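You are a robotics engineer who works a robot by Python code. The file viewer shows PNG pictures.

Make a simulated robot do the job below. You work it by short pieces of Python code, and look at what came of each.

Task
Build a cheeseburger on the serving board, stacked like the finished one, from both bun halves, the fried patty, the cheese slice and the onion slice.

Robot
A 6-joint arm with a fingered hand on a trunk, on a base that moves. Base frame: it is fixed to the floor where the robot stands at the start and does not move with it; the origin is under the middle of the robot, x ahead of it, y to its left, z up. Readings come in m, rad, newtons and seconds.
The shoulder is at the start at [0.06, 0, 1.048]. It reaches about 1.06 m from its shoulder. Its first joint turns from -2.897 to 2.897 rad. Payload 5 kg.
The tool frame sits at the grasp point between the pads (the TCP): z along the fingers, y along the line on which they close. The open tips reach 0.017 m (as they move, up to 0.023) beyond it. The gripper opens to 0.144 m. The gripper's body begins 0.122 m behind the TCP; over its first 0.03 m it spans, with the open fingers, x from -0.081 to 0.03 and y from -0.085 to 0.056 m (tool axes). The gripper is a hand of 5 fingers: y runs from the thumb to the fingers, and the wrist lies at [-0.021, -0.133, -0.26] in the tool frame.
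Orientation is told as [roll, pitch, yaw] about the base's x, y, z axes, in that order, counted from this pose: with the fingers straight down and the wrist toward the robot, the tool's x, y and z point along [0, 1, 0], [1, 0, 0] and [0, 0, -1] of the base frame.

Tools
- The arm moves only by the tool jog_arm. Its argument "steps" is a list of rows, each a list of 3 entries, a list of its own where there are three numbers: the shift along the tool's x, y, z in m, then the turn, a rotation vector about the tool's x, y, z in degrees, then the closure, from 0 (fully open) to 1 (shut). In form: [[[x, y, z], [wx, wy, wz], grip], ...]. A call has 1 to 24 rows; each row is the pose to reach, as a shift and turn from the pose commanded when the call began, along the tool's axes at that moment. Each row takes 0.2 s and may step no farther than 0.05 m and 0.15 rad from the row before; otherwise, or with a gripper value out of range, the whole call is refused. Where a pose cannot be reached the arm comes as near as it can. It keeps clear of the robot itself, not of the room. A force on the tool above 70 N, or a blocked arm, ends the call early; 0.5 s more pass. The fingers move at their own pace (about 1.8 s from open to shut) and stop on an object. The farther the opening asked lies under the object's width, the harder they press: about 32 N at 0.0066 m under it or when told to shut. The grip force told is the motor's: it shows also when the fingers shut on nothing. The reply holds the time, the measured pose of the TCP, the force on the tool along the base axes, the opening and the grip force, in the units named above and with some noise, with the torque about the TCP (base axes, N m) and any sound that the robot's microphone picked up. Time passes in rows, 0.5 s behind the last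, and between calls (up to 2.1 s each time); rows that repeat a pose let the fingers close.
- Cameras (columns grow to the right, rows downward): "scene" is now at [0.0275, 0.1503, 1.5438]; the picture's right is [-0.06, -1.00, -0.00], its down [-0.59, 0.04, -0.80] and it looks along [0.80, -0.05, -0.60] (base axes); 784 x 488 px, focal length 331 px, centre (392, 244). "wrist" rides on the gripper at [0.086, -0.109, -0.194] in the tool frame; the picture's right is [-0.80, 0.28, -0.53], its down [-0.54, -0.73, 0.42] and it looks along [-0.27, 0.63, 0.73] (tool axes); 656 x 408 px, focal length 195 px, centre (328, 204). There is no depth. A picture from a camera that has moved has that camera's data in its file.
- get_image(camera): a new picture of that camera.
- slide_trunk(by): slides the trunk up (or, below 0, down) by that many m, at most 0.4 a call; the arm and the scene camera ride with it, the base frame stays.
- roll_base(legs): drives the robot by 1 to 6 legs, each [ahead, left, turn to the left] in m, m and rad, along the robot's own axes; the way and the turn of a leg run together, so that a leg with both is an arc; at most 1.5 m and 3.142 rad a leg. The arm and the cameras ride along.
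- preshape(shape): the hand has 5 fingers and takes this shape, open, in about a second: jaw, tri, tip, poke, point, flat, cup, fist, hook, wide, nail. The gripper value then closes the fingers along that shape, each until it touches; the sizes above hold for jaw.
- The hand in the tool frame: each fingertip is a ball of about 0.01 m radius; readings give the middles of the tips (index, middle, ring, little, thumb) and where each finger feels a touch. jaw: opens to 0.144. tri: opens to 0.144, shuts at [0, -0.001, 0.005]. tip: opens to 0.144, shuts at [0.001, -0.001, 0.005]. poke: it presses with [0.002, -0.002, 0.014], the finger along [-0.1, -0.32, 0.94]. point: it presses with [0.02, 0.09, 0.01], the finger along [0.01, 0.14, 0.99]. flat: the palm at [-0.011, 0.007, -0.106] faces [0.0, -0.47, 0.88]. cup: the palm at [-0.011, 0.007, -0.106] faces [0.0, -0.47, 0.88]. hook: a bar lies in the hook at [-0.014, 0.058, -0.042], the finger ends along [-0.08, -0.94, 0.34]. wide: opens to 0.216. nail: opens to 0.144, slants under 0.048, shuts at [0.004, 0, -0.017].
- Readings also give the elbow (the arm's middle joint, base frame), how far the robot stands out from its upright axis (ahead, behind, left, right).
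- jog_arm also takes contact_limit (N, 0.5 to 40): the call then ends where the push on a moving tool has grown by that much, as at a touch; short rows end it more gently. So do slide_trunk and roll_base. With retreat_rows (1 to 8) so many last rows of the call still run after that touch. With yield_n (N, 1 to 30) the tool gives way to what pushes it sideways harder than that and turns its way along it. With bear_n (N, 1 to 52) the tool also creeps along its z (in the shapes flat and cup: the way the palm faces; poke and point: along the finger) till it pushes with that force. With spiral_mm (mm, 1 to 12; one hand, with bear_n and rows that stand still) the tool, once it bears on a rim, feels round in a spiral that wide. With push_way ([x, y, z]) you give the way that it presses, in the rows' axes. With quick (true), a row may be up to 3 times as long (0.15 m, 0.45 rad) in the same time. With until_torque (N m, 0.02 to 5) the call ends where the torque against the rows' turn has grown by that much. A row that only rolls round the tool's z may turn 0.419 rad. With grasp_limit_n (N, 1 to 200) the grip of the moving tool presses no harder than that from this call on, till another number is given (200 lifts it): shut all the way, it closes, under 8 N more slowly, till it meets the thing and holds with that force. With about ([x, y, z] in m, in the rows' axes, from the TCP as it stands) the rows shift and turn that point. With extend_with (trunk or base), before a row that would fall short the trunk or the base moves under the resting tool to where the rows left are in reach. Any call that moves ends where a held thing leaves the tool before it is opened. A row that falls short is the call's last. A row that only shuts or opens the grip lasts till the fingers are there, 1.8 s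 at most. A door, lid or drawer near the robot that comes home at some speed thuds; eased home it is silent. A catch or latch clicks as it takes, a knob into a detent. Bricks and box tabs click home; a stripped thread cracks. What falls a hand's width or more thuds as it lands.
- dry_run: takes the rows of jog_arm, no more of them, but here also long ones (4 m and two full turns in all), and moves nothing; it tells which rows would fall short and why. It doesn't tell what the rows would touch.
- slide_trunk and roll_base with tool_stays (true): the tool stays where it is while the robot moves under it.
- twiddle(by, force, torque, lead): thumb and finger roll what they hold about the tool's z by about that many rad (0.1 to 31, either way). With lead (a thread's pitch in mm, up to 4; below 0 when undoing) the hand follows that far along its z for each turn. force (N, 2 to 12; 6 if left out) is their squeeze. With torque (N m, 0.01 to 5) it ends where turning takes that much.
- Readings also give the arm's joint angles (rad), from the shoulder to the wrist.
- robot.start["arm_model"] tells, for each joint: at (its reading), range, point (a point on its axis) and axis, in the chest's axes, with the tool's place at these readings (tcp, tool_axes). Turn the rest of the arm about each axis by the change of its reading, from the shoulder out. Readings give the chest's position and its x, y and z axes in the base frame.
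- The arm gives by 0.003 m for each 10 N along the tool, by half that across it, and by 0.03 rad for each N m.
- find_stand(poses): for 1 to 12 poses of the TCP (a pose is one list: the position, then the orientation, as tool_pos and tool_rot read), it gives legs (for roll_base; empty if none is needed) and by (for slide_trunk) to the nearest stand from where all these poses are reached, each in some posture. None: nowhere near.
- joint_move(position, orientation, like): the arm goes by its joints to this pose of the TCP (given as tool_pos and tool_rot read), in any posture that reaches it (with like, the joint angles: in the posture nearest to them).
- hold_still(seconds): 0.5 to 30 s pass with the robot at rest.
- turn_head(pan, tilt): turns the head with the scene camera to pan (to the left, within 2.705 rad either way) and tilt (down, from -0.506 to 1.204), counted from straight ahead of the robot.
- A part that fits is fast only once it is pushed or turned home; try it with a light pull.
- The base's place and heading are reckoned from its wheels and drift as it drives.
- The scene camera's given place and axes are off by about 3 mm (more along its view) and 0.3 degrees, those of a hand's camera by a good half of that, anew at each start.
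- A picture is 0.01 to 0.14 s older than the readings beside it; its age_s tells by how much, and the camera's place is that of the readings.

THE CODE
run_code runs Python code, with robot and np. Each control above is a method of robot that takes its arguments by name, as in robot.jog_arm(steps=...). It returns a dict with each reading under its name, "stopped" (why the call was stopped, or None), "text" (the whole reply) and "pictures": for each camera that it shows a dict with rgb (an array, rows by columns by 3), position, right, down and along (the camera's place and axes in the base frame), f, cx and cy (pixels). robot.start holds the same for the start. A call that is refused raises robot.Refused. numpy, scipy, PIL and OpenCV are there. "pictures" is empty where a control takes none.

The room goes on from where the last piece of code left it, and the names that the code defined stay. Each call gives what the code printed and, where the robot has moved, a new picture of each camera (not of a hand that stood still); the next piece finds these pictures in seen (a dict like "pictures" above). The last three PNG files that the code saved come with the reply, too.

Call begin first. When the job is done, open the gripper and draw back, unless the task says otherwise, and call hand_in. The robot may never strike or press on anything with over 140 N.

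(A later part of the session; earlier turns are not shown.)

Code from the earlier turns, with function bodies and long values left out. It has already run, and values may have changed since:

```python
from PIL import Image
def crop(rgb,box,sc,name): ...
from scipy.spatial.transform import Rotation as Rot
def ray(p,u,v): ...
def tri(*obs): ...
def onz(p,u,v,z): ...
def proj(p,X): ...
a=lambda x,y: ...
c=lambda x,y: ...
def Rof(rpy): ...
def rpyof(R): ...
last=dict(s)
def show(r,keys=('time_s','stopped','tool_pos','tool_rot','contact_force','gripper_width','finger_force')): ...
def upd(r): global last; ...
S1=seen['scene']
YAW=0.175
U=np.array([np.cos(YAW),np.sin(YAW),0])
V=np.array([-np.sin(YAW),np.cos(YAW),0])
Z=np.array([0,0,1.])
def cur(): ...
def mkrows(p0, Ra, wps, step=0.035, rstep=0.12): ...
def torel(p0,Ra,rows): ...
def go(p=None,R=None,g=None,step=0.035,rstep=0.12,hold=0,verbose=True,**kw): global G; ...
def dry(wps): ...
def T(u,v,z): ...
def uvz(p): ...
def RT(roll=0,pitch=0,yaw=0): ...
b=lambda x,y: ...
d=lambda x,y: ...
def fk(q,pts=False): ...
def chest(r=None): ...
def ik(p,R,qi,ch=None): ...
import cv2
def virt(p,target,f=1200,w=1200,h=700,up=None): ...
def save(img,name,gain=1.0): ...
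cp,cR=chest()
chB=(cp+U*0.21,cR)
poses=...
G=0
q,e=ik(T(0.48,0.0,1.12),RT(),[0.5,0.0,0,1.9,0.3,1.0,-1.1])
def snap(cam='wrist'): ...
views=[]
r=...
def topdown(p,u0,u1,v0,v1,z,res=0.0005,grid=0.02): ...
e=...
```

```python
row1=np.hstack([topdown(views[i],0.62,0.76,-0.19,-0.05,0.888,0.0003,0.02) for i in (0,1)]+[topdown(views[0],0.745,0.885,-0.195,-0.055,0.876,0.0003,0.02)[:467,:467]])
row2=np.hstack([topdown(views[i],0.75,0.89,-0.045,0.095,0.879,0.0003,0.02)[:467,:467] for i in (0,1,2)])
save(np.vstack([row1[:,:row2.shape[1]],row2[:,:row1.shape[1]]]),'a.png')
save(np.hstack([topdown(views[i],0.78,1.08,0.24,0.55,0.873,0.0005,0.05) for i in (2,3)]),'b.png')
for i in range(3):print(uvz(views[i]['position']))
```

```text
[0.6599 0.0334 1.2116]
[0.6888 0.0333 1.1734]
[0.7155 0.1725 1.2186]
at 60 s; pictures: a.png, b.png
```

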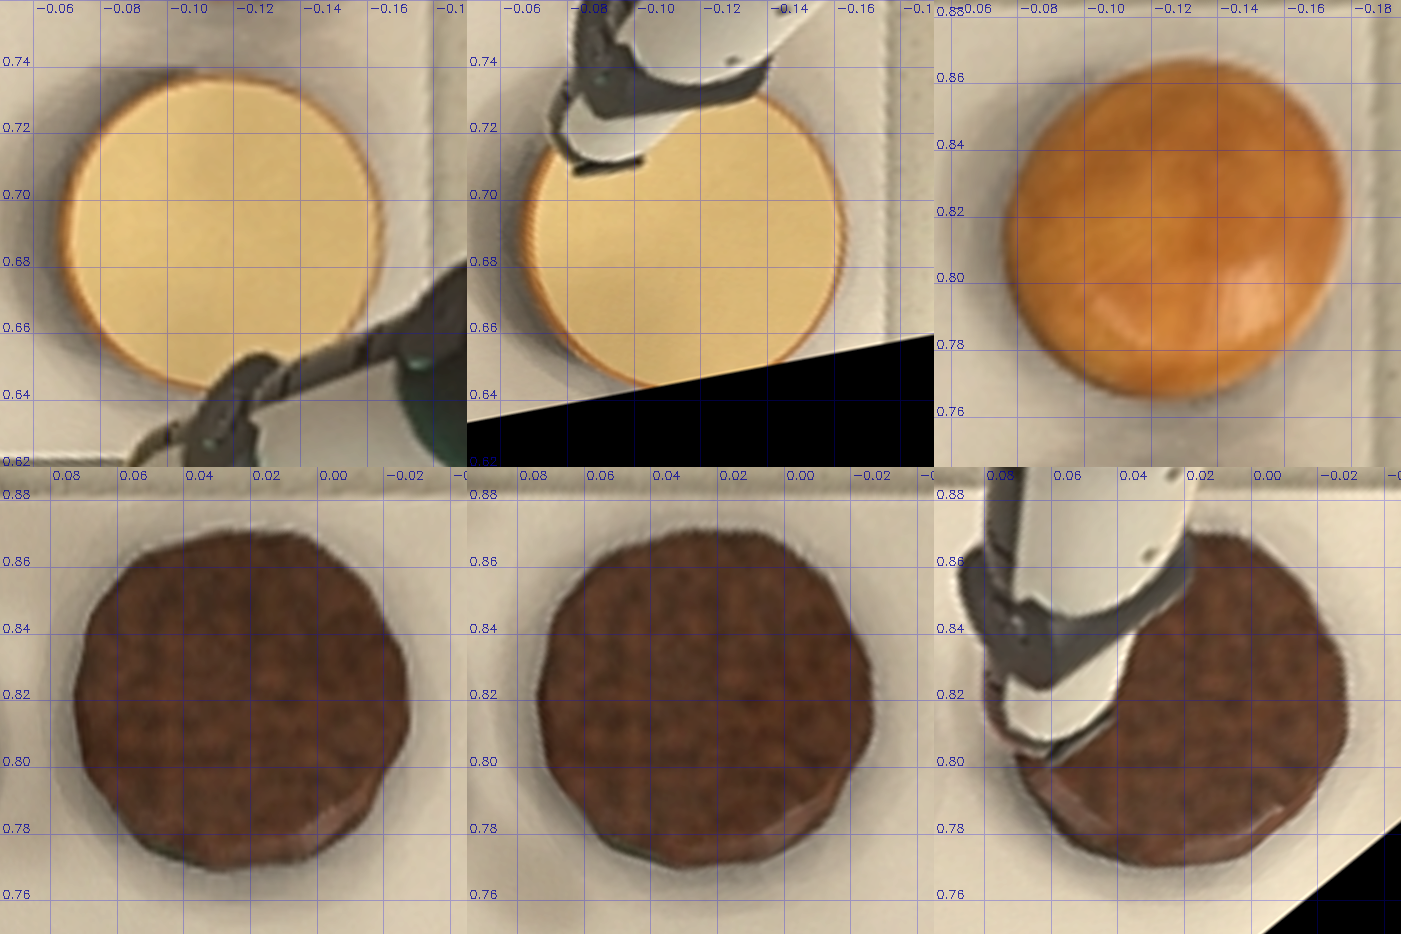

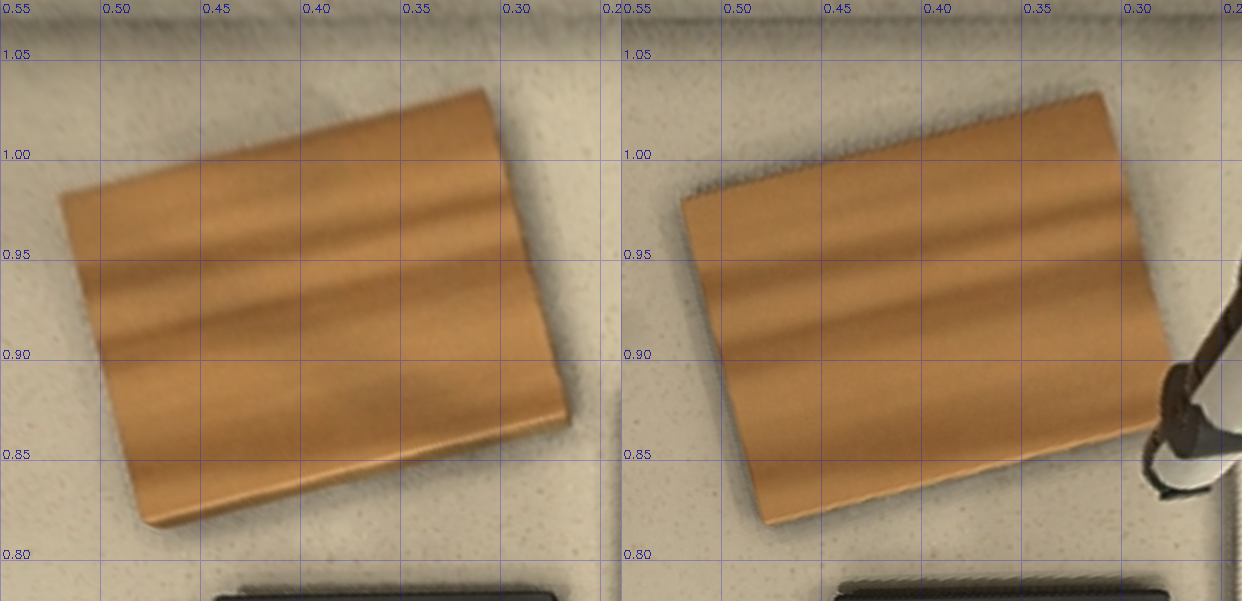

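```python
CMD=None
def meas(): return np.array(last['tool_pos']),Rof(last['tool_rot'])
def cur(): return CMD if CMD is not None else meas()
def blend(A,B,w):
    return A[0]*(1-w)+B[0]*w, A[1]@Rot.from_rotvec(w*Rot.from_matrix(A[1].T@B[1]).as_rotvec()).as_matrix()
def showT(r):
    p=uvz(np.array(r['tool_pos']));rr=np.array(r['tool_rot'])-[0,0,YAW]
    print('t',r['time_s'],'uvz',p,'rpy',rr.round(3),'F',r['contact_force'],'w',r['gripper_width'],'gf',r['finger_force'],'stop:',r['stopped'],{k:v for k,v in r.items() if 'touch' in k or 'sound' in k or 'heard' in k})
def path(wps,step=0.035,rstep=0.12,hold=0,verbose=True,w=0.3,**kw):
    global G,CMD
    p0,Ra=cur()
    rows=mkrows(p0,Ra,wps,step,rstep);rows+=[rows[-1]]*hold
    while rows:
        p0,Ra=cur()
        ch,rows=rows[:24],rows[24:]
        r=upd(robot.jog_arm(steps=torel(p0,Ra,ch),**kw));G=ch[-1][2]
        if r['stopped'] or 'bear_n' in kw:
            CMD=meas()
            if r['stopped']:break
        else: CMD=blend(ch[-1][:2],meas(),w if not rows else 0)
    if verbose: showT(r)
    return r
def go(p=None,R=None,g=None,**kw):
    p0,Ra=cur()
    return path([(p0 if p is None else p,Ra if R is None else R,G if g is None else g)],**kw)
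def rel(du=0,dv=0,dz=0,**kw):
    kw.setdefault('w',0)
    return go(cur()[0]+T(du,dv,dz),**kw)
r=go(T(0.69,-0.1165,1.02),RT(0,0,-0.8),g=0.1,hold=1)
r=go(T(0.69,-0.1165,0.925),RT(0,0,-0.8),hold=2,step=0.02,w=0.5)
print(r['fingertips'],r['joint angles'])
```

```text
t 64.4 uvz [ 0.6896 -0.1166  1.0214] rpy [ 0.    -0.001 -0.797] F [-0.7, -0.1, -0.3] w 0.1308 gf 0.0 stop: None {}
t 65.9 uvz [ 0.6859 -0.117   0.9275] rpy [-0.002  0.002 -0.797] F [0.5, -0.3, 0.5] w 0.1308 gf 0.1 stop: None {}
[[0.0117, 0.0749, 0.0056], [-0.0117, 0.0745, 0.0048], [-0.0354, -0.0097, -0.078], [-0.0511, -0.0118, -0.0879], [0.0, -0.0764, 0.0057]] [0.562, 0.229, 0.0, 1.932, -0.503, 0.433, 0.443]
at 66 s; pictures: scene, wrist
```

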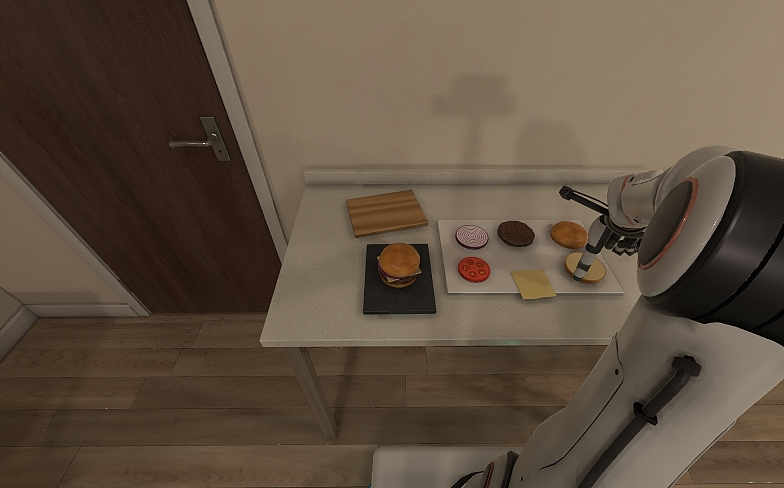

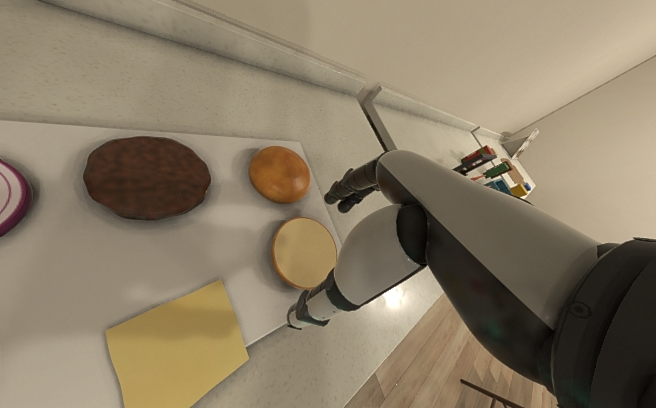

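```python
for i in range(4):
    r=upd(robot.hold_still(seconds=0.5));showT(r)
p=snap();print(uvz(p['position']));p2=snap();print(uvz(p2['position']))
def tipsW(r=None):
    r=r or last
    return np.array(r['tool_pos'])+np.array(r['fingertips'])@Rof(r['tool_rot']).T
def overlay(p,box,sc,name,circles=(),pts=(),tips=True,gain=1.3):
    im=np.array(Image.fromarray(p['rgb']).crop(box).resize(((box[2]-box[0])*sc,(box[3]-box[1])*sc),Image.LANCZOS));im=np.clip(im*gain,0,255).astype('u1')
    f=lambda X:tuple(int(round(c)) for c in (proj(p,X)-box[:2])*sc)
    for (u,v,z,rad) in circles:
        for t in np.linspace(0,2*np.pi,40): cv2.circle(im,f(T(u+rad*np.cos(t),v+rad*np.sin(t),z)),1,(0,255,0),-1)
    for X in pts: cv2.circle(im,f(X),3,(0,0,255),-1)
    if tips:
        for i in (0,1,4):
            X=tipsW()[i];cv2.circle(im,f(X),int(0.01*p['f']/((X-p['position'])@p['along'])*sc),(255,0,0),1)
    if name: Image.fromarray(im).save(name)
    return im
overlay(p,(200,130,420,360),4,'a.png',[(0.69,-0.1165,0.888,0.048),(0.815,-0.124,0.87,0.048)]);
```

```text
t 66.4 uvz [ 0.6859 -0.1169  0.9277] rpy [-0.002  0.    -0.797] F [0.4, -0.5, 0.1] w 0.1308 gf 0.1 stop: None {}
t 66.9 uvz [ 0.686  -0.1169  0.9277] rpy [-0.002  0.    -0.797] F [-0.5, -0.3, -1.1] w 0.1308 gf 0.0 stop: None {}
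t 67.4 uvz [ 0.686  -0.1169  0.9277] rpy [-0.002  0.    -0.797] F [-0.2, -0.1, 0.3] w 0.1308 gf 0.0 stop: None {}
t 68.0 uvz [ 0.6859 -0.1169  0.9277] rpy [-0.002  0.002 -0.797] F [0.3, -0.2, 0.3] w 0.1308 gf 0.0 stop: None {}
[0.6725 0.0214 1.1219]
[0.6725 0.0214 1.1219]
at 68 s; pictures: scene, wrist, a.png
```

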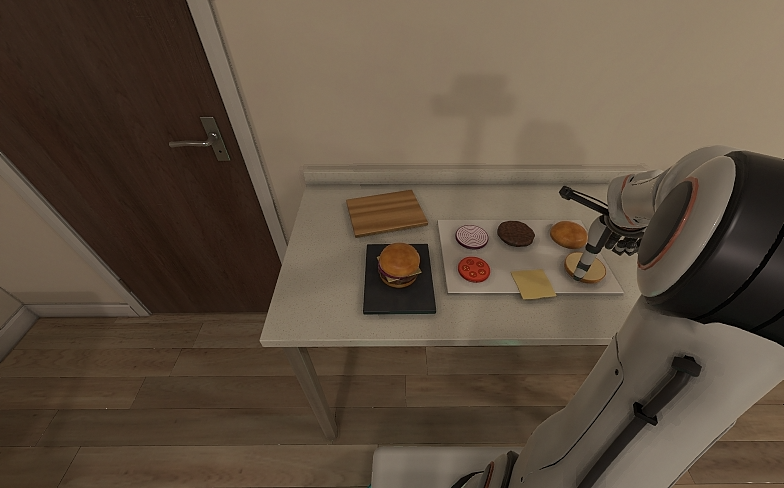

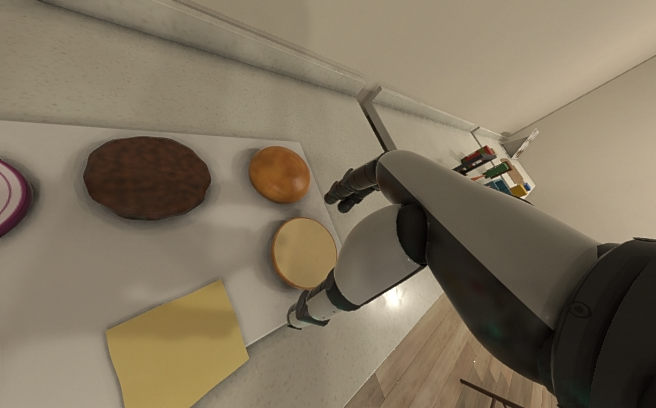

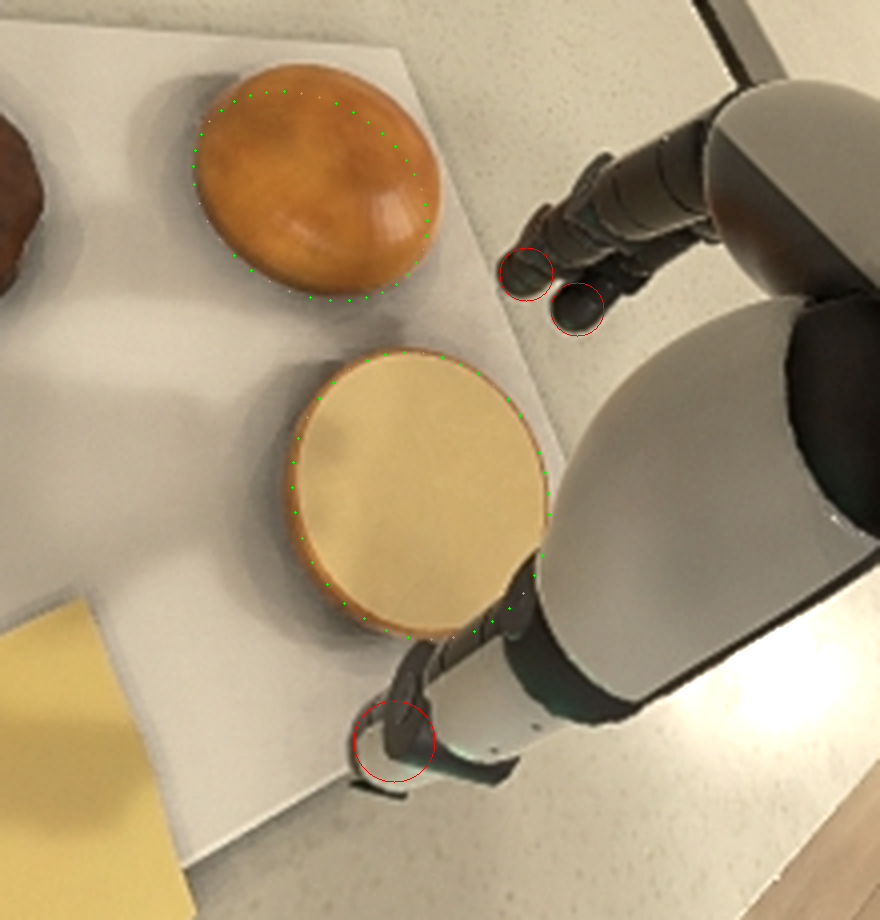

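```python
def cur(): return meas()
def fine(p,R,n=2,tol=0.0012,**kw):
    for i in range(n):
        if np.linalg.norm(meas()[0]-p)<tol and np.linalg.norm(Rot.from_matrix(meas()[1].T@R).as_rotvec())<0.008:break
        go(p,R,verbose=False,**kw)
    showT(last)
Rb=RT(0,0,-0.8)
go(T(0.69,-0.1165,0.90),Rb,step=0.01)
fine(T(0.69,-0.1165,0.897),Rb)
r=go(T(0.69,-0.1165,0.874),Rb,step=0.002,contact_limit=3)
print(r['text']);print(np.array([uvz(x) for x in tipsW()]))
```

```text
t 69.1 uvz [ 0.6926 -0.1144  0.8975] rpy [-0.003  0.002 -0.797] F [-0.4, 0.4, 0.3] w 0.1308 gf 0.1 stop: None {}
t 70.2 uvz [ 0.6906 -0.1168  0.8966] rpy [-0.004  0.003 -0.795] F [-0.4, 0.1, 0.8] w 0.1308 gf 0.0 stop: None {}
t 72.3 uvz [ 0.689  -0.1162  0.8863] rpy [-0.002 -0.005 -0.794] F [-0.3, 0.0, 1.7] w 0.1312 gf 0.0 stop: stopped in row 8: the force on the tool changed by as much as was asked; the commanded pose now lies on the row's line, as far along as the tool got {'touch': [None, [-0.0165, 0.0771, 0.0176], None, None, None]}
time_s: 72.3
tool_pos: [0.6987, 0.0055, 0.8863]
tool_rot: [-0.002, -0.005, -0.619]
contact_force: [-0.3, 0.0, 1.7]
torque: [-0.07, -0.08, 0.04]
gripper_width: 0.1312
finger_force: 0.0
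shape: tri
fingertips: [[0.0117, 0.0749, 0.0056], [-0.013, 0.0743, 0.0062], [-0.0354, -0.0097, -0.078], [-0.0511, -0.0118, -0.0879], [0.0, -0.0764, 0.0057]]
touch: [-, [-0.0165, 0.0771, 0.0176], -, -, -]
joint angles: [0.559, 0.29, 0.0, 1.965, -0.614, 0.328, 0.616]
elbow: [0.2592, 0.1958, 1.3751]
joints allow a turn about the tool's z of: [2.793, 0.0]
trunk travel left (down, up): [-0.457, 0.133]
robot x, y, heading: [0.0713, 0.2357, 0.174]
stands out: [0.656, 0.319, 0.319, 0.43]
chest position: [0.0726, 0.239, 1.0486]
chest axes: [[0.9853, 0.1706, -0.0008], [-0.1706, 0.9853, 0.0003], [0.0009, -0.0002, 1.0]]
head pan, tilt: [0.0, 0.801]
stopped in row 8: the force on the tool changed by as much as was asked; the commanded pose now lies on the row's line, as far along as the tool got
[[ 0.7498 -0.1615  0.8811]
 [ 0.7318 -0.1784  0.8805]
 [ 0.6568 -0.1337  0.9643]
 [ 0.6441 -0.1432  0.9742]
 [ 0.6354 -0.0618  0.8802]]
at 72 s; pictures: scene, wrist
```

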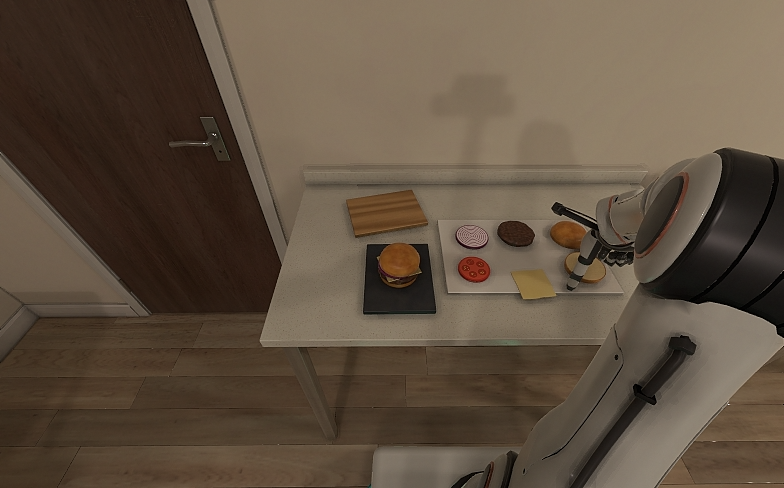

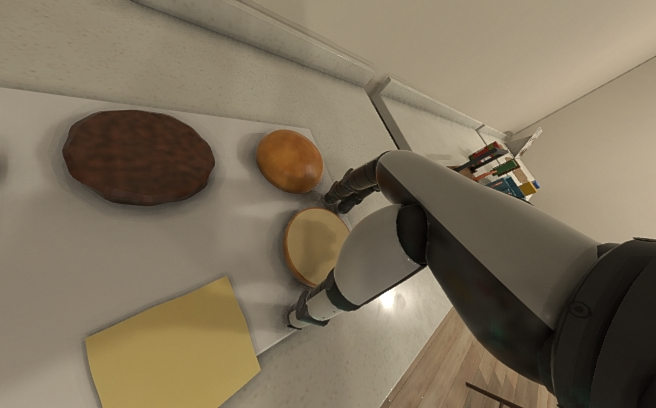

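```python
go(T(0.69,-0.1165,0.8878),Rb)
r=go(g=0.45,hold=3,grasp_limit_n=5)
print(r['fingertips'])
r=upd(robot.hold_still(seconds=1));showT(r);print(r['fingertips'])
```

```text
t 73.0 uvz [ 0.6873 -0.1185  0.8882] rpy [ 0.003 -0.003 -0.805] F [0.1, 0.1, 0.7] w 0.1312 gf 0.1 stop: None {'touch': [None, [-0.0197, 0.0767, 0.0167], None, None, None]}
t 75.1 uvz [ 0.6873 -0.1184  0.888 ] rpy [ 0.003  0.    -0.804] F [0.0, 0.2, 1.5] w 0.0722 gf 0.3 stop: None {'touch': [None, [-0.0179, 0.0424, 0.0176], None, None, None]}
[[0.0118, 0.0437, 0.0059], [-0.0116, 0.0451, 0.0061], [-0.0355, -0.009, -0.0867], [-0.0523, -0.0101, -0.0933], [-0.0006, -0.0501, 0.0034]]
t 76.1 uvz [ 0.6873 -0.1184  0.888 ] rpy [ 0.003 -0.001 -0.802] F [0.7, -0.3, 1.3] w 0.0717 gf 0.3 stop: None {'touch': [None, [-0.0178, 0.0427, 0.0169], None, None, None]}
[[0.0126, 0.0427, 0.0062], [-0.0122, 0.0444, 0.0059], [-0.0349, -0.0106, -0.0812], [-0.052, -0.0118, -0.0903], [-0.0006, -0.0501, 0.0034]]
at 76 s; pictures: scene, wrist
```

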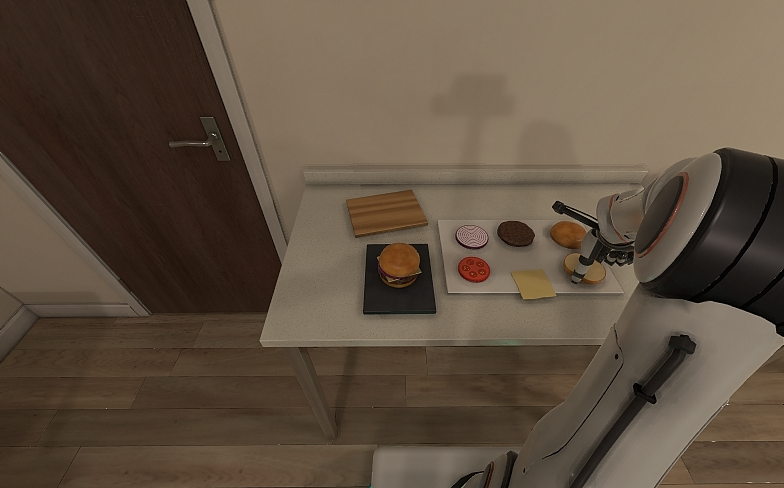

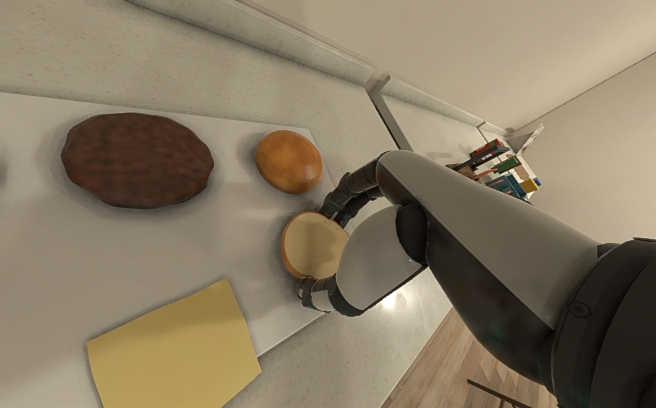

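```python
p=seen['wrist']
overlay(p,(250,170,400,330),7,'a.png',[(0.69,-0.1165,0.888,0.048)]);
crop(seen['scene']['rgb'],(545,215,635,305),10,'b.png')
print(last['text'])
```

```text
time_s: 76.1
tool_pos: [0.6974, 0.0031, 0.888]
tool_rot: [0.003, -0.001, -0.627]
contact_force: [0.7, -0.3, 1.3]
mean force: [0.37, -0.13, 0.87]
torque: [-0.01, -0.01, 0.0]
gripper_width: 0.0717
finger_force: 0.3
shape: tri
fingertips: [[0.0126, 0.0427, 0.0062], [-0.0122, 0.0444, 0.0059], [-0.0349, -0.0106, -0.0812], [-0.052, -0.0118, -0.0903], [-0.0006, -0.0501, 0.0034]]
touch: [-, [-0.0178, 0.0427, 0.0169], -, -, -]
joint angles: [0.56, 0.293, 0.0, 1.958, -0.595, 0.339, 0.602]
elbow: [0.2585, 0.1953, 1.3778]
trunk travel left (down, up): [-0.457, 0.133]
robot x, y, heading: [0.0713, 0.2357, 0.174]
stands out: [0.651, 0.319, 0.319, 0.423]
chest position: [0.0727, 0.2389, 1.0487]
chest axes: [[0.9853, 0.1706, -0.0008], [-0.1706, 0.9853, 0.0004], [0.0009, -0.0003, 1.0]]
head pan, tilt: [0.0, 0.801]
at 76 s; pictures: a.png, b.png
```

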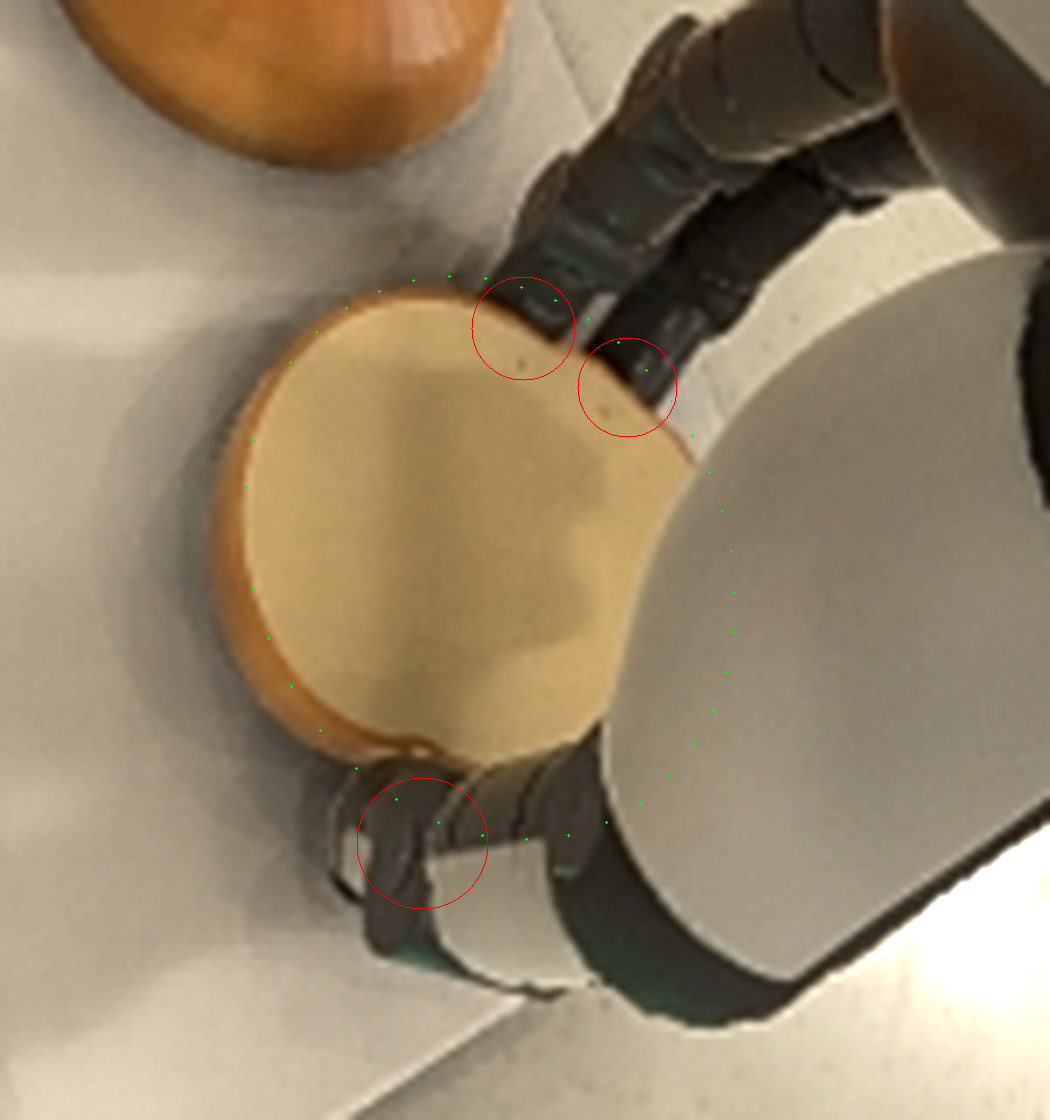

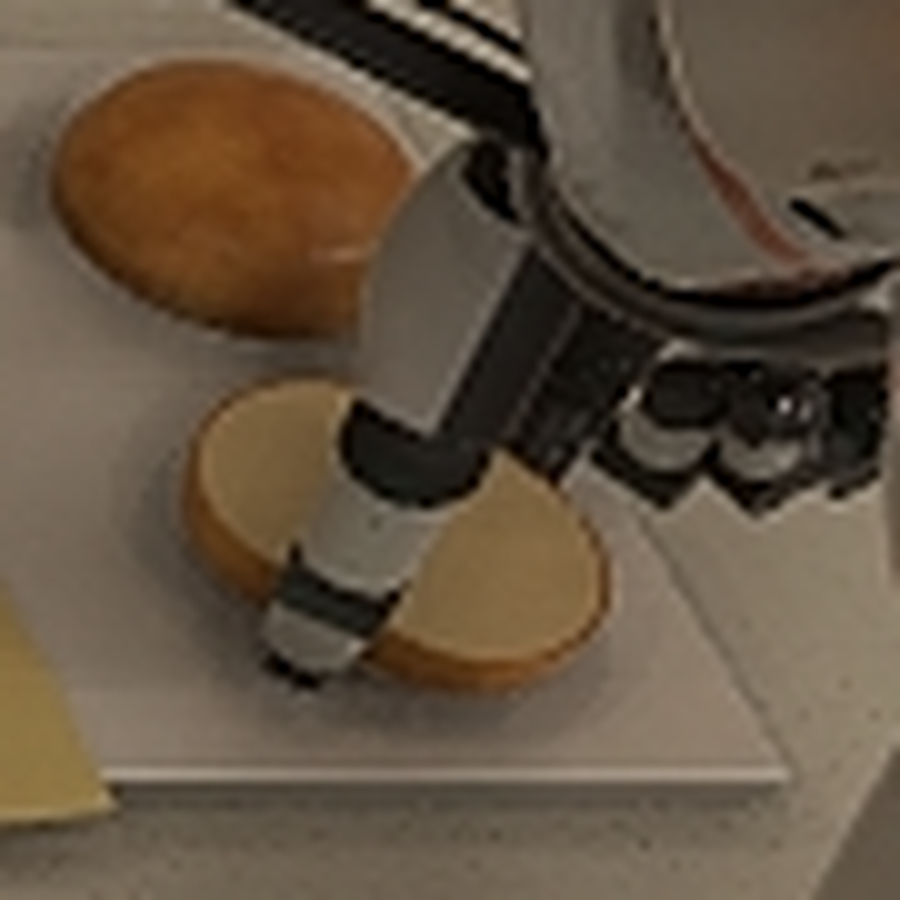

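```python
r=go(g=0.40,hold=2);print(r['fingertips'])
pa=snap()
r=rel(dz=0.02,step=0.004,hold=1);print(r['fingertips'])
pb=snap()
save(np.hstack([overlay(q_,(250,170,400,330),5,None,tips=False) for q_ in (pa,pb)]),'a.png')
crop(snap('scene')['rgb'],(545,215,635,305),10,'b.png')
```

```text
t 77.6 uvz [ 0.6873 -0.1184  0.8885] rpy [ 0.002 -0.001 -0.806] F [0.4, 0.0, 0.1] w 0.0871 gf 0.1 stop: None {'touch': [None, [-0.0177, 0.0544, 0.0183], None, None, None]}
[[0.0117, 0.0529, 0.0059], [-0.0117, 0.0541, 0.0066], [-0.0343, -0.0108, -0.0785], [-0.0519, -0.0121, -0.0884], [-0.0009, -0.0548, 0.0042]]
t 79.1 uvz [ 0.6905 -0.1161  0.9078] rpy [ 0.003  0.    -0.806] F [-0.1, 0.0, 0.2] w 0.0868 gf 0.1 stop: None {}
[[0.0117, 0.0529, 0.0059], [-0.0113, 0.0534, 0.0064], [-0.0343, -0.0108, -0.0785], [-0.0519, -0.0121, -0.0884], [-0.0009, -0.0548, 0.0042]]
at 79 s; pictures: scene, wrist, a.png, b.png
```

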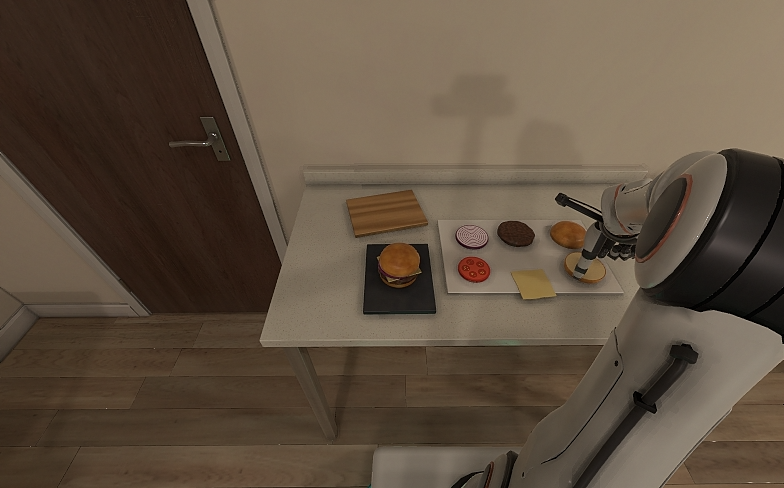

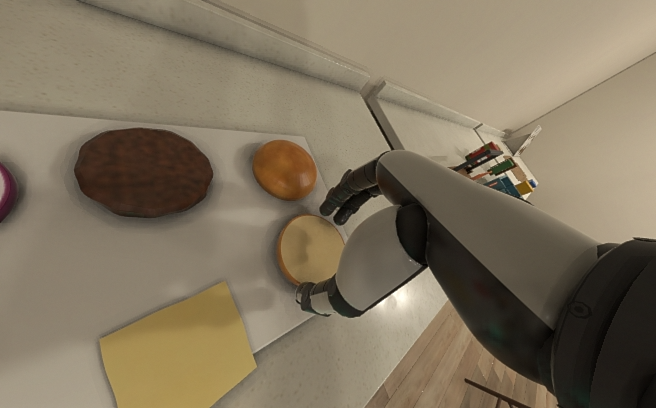

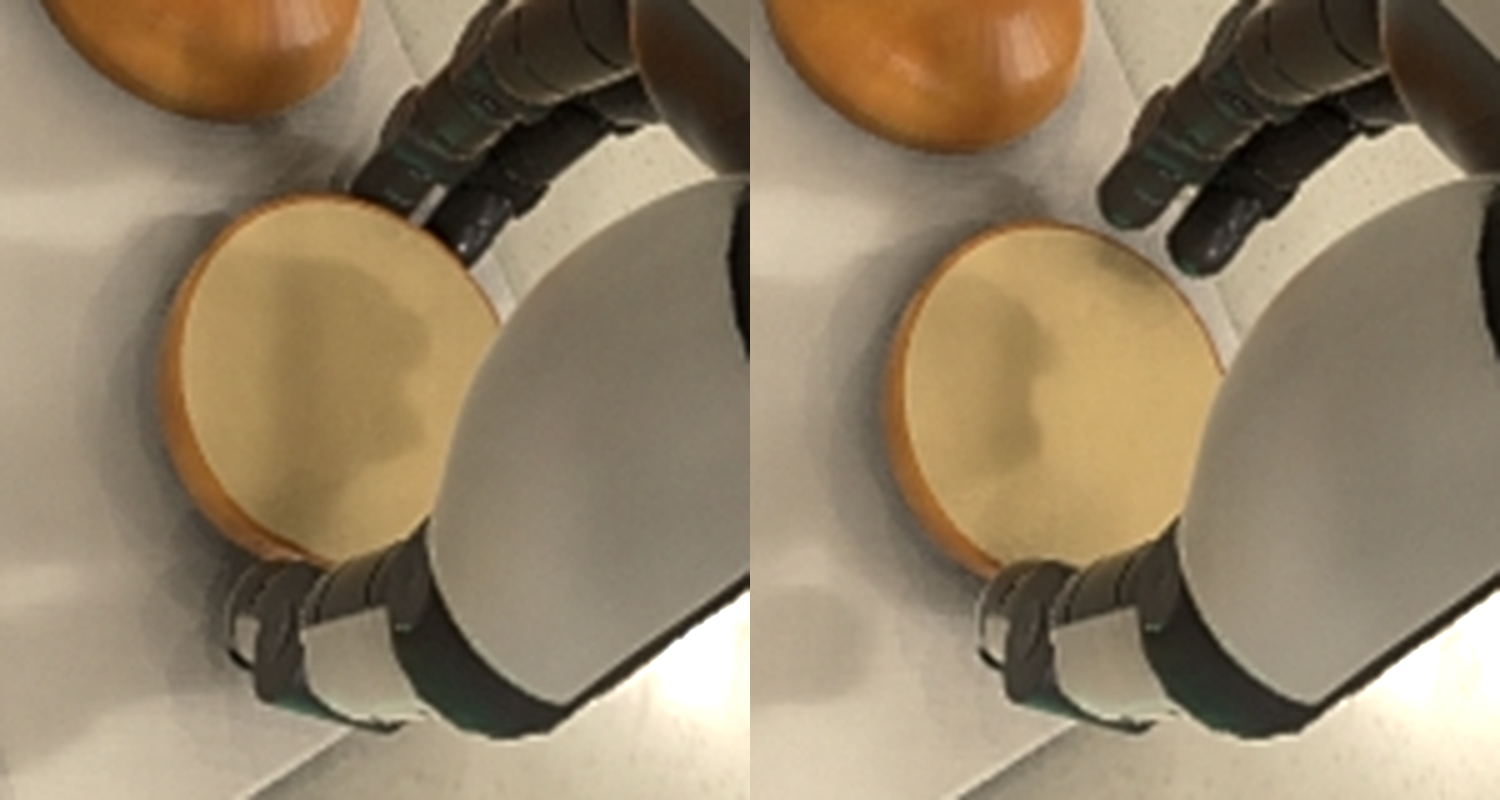

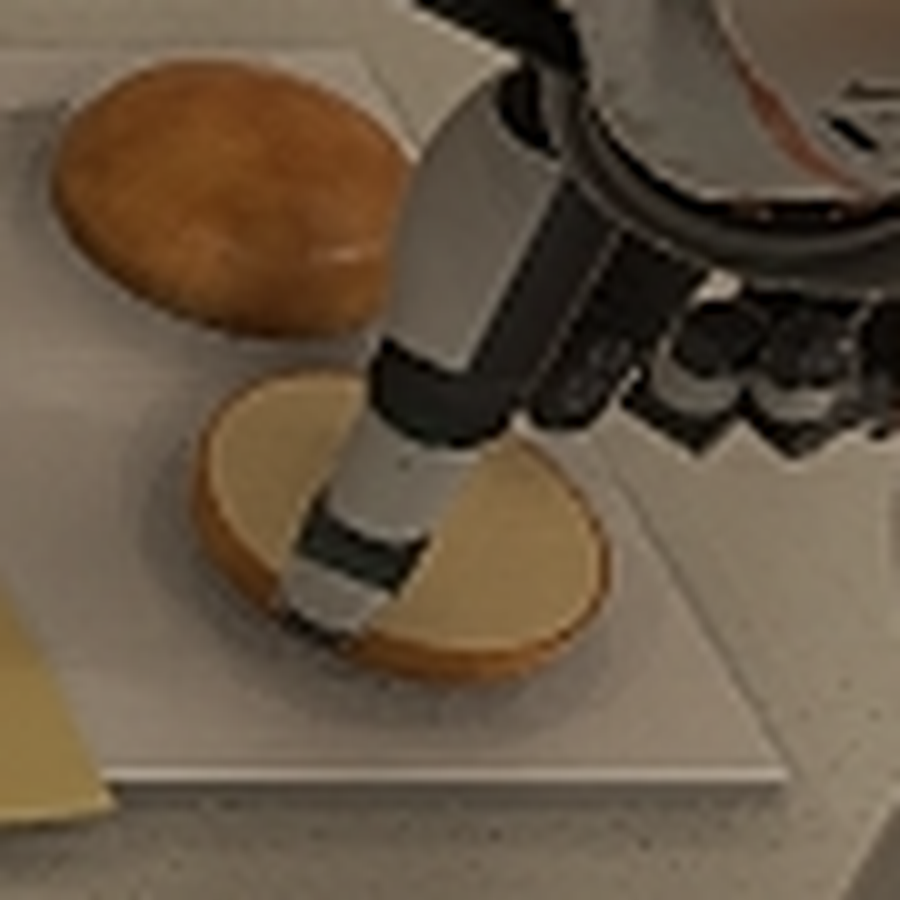

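```python
go(g=0.15,hold=2,verbose=False)
go(T(0.69,-0.1165,0.894),Rb,step=0.005)
fine(T(0.69,-0.1165,0.8885),Rb,step=0.003)
r=go(g=0.50,hold=4,grasp_limit_n=5);print(r['fingertips'])
pa=snap()
r=rel(dz=0.025,step=0.004,hold=1);print(r['fingertips'])
pb=snap()
save(np.hstack([overlay(q_,(250,170,400,330),5,None,tips=False) for q_ in (pa,pb)]),'a.png')
crop(snap('scene')['rgb'],(545,215,635,305),10,'b.png')
```

```text
t 81.2 uvz [ 0.6899 -0.1175  0.8932] rpy [ 0.005  0.002 -0.805] F [-0.3, 0.5, -0.6] w 0.1231 gf 0.1 stop: None {}
t 82.5 uvz [ 0.6883 -0.1158  0.8867] rpy [-0.003 -0.004 -0.797] F [0.0, -0.3, 0.0] w 0.1231 gf 0.1 stop: None {}
t 84.6 uvz [ 0.6885 -0.1161  0.8871] rpy [-0.003 -0.004 -0.797] F [0.8, 0.4, 0.2] w 0.0671 gf 1.3 stop: None {}
[[0.0121, 0.0433, 0.0046], [-0.0128, 0.0418, 0.005], [-0.0351, -0.0086, -0.086], [-0.0524, -0.01, -0.0939], [0.0001, -0.0444, 0.0041]]
t 86.6 uvz [ 0.6904 -0.1172  0.9114] rpy [-0.003 -0.004 -0.797] F [-0.4, -0.9, 0.4] w 0.0707 gf 0.2 stop: stopped in row 8: the held thing left the tool; the commanded pose is now the measured one {}
[[0.0122, 0.046, 0.0052], [-0.0115, 0.0464, 0.0048], [-0.035, -0.0098, -0.0783], [-0.0521, -0.0102, -0.0879], [-0.0001, -0.0468, 0.0041]]
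at 87 s; pictures: scene, wrist, a.png, b.png
```

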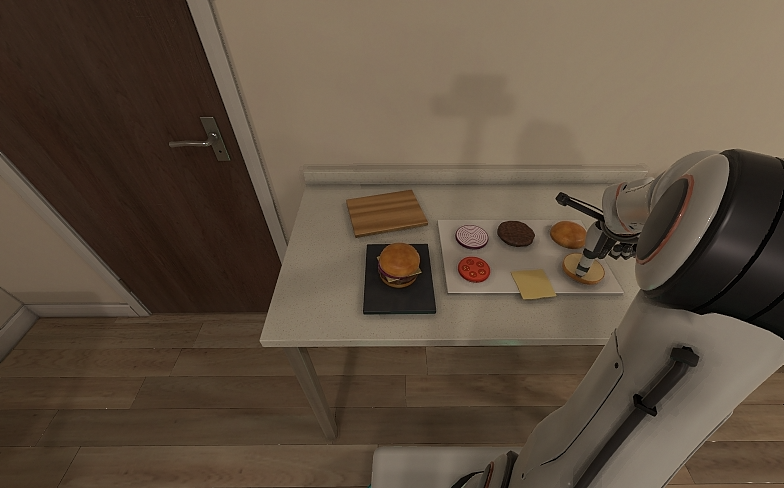

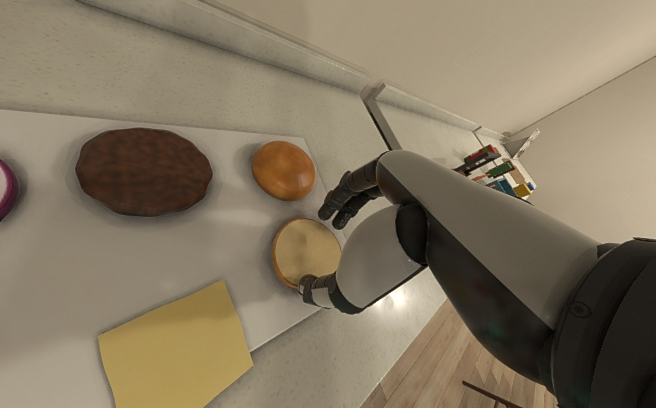

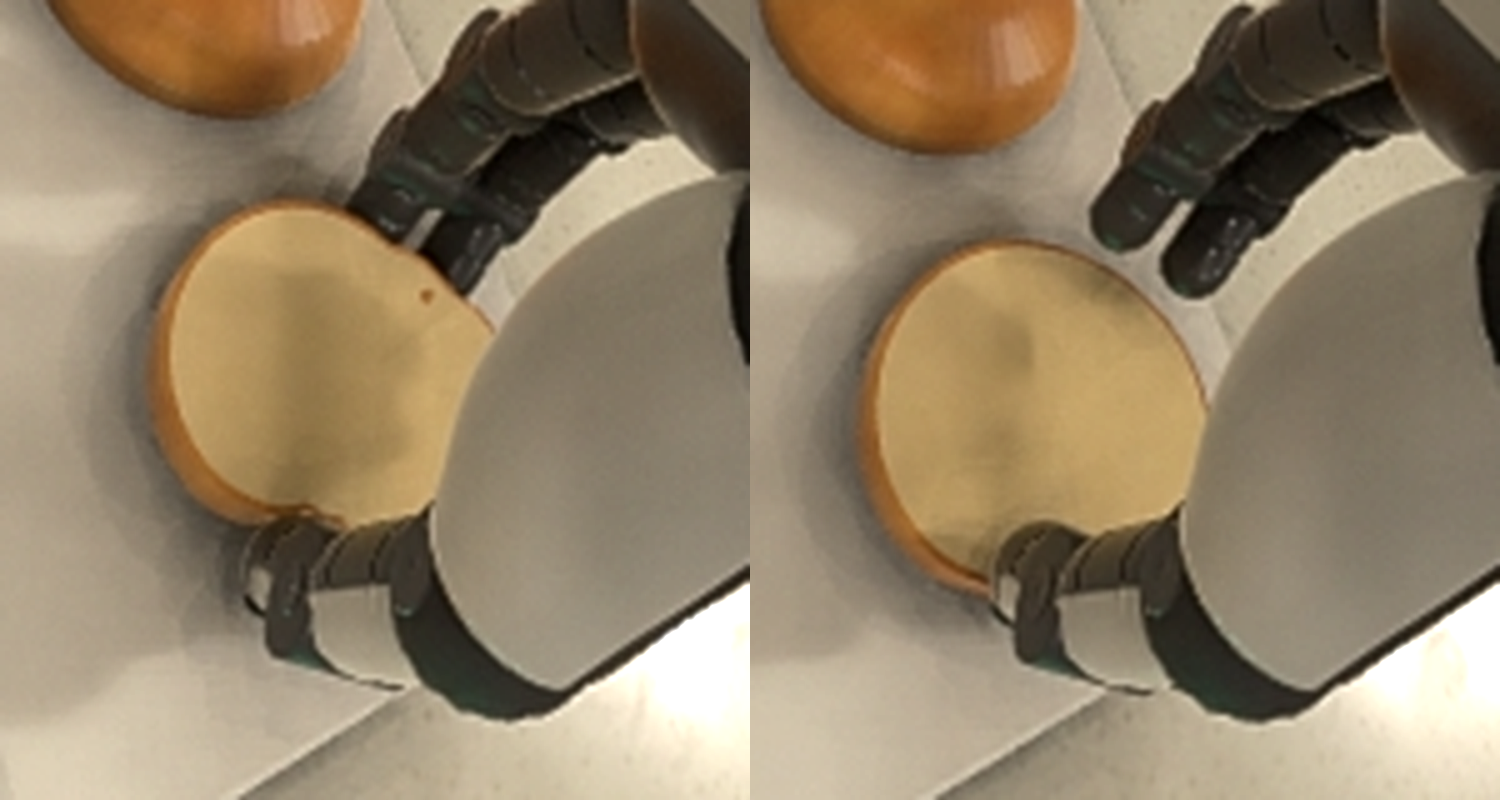

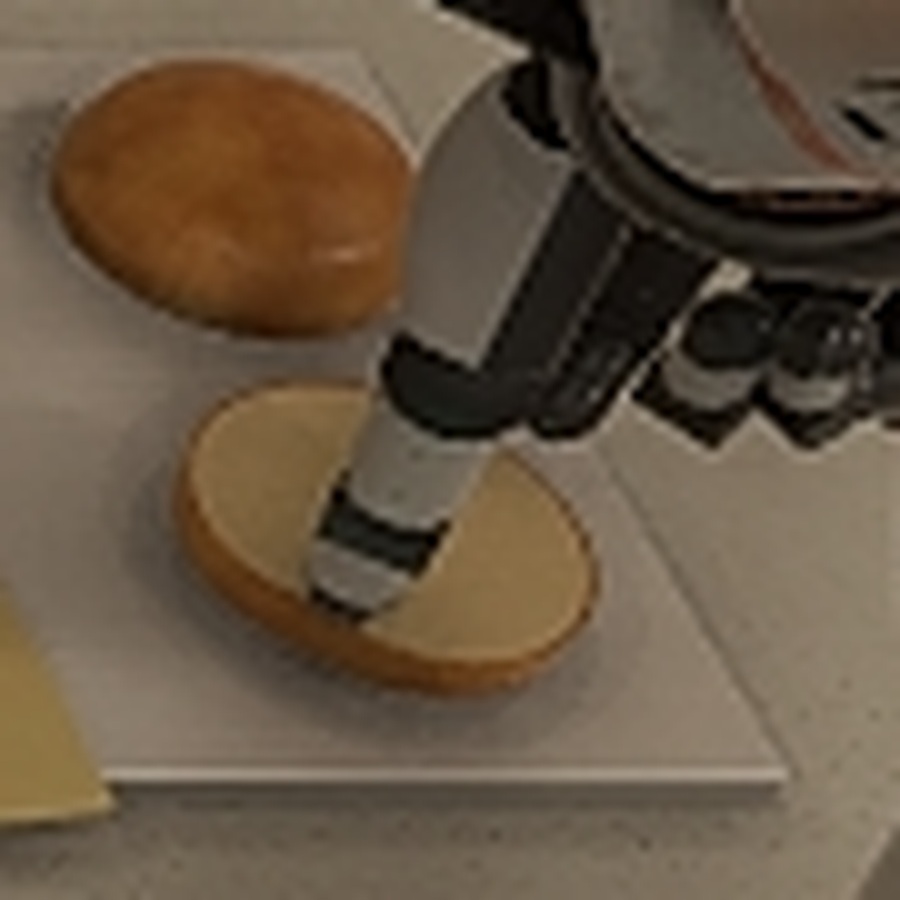

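```python
go(T(0.69,-0.1165,0.925),Rb,g=0.15,hold=3)
p=snap()
save(topdown(p,0.62,0.76,-0.19,-0.05,0.888,0.0002,0.02),'a.png')
```

```text
t 87.6 uvz [ 0.6885 -0.1159  0.9244] rpy [-0.003 -0.004 -0.797] F [-0.1, 0.8, -0.5] w 0.1227 gf 0.1 stop: None {}
at 88 s; pictures: scene, wrist, a.png
```

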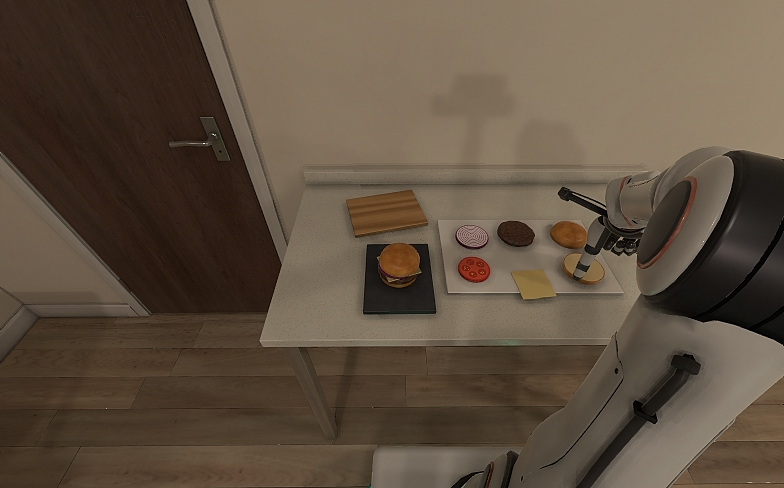

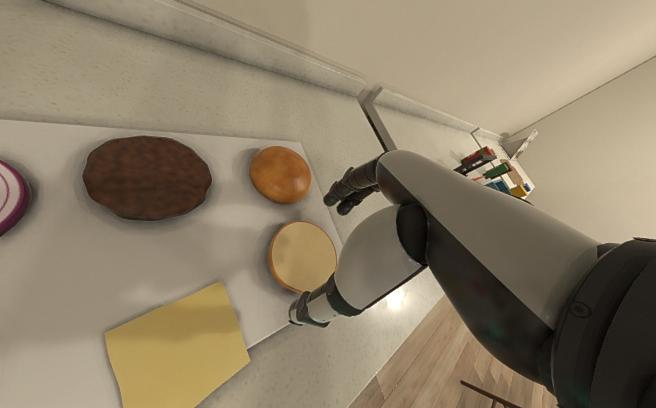

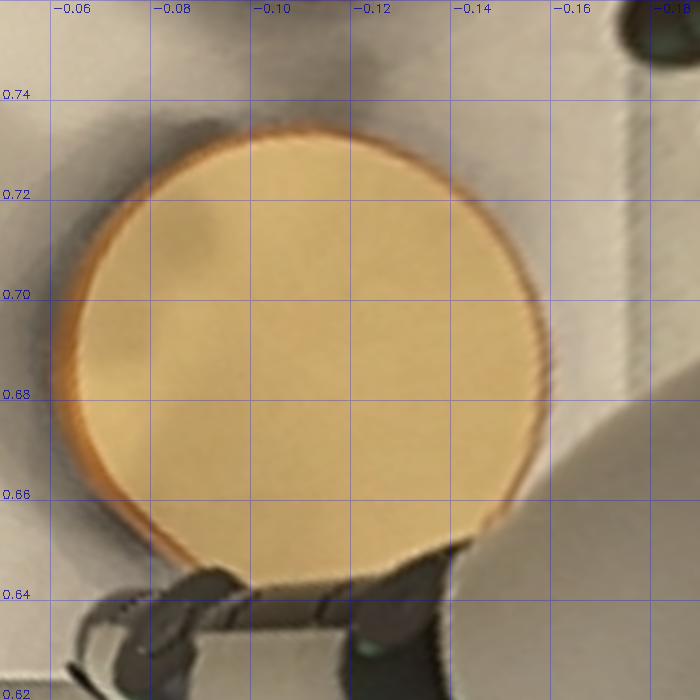

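```python
go(T(0.66,-0.14,0.96),Rb,g=0.0,hold=1)
p1=snap()
r=upd(robot.hold_still(seconds=6));print(r['text'].split('\n')[4])
p2=snap()
save(np.hstack([topdown(q_,0.62,0.76,-0.19,-0.05,0.888,0.0002,0.02) for q_ in (p1,p2)]),'a.png')
```

```text
t 88.5 uvz [ 0.6607 -0.1371  0.9592] rpy [ 0.003  0.001 -0.803] F [-0.4, -0.1, 0.0] w 0.1365 gf 0.1 stop: None {}
mean force: [-0.05, -0.03, 0.05]
at 96 s; pictures: scene, wrist, a.png
```

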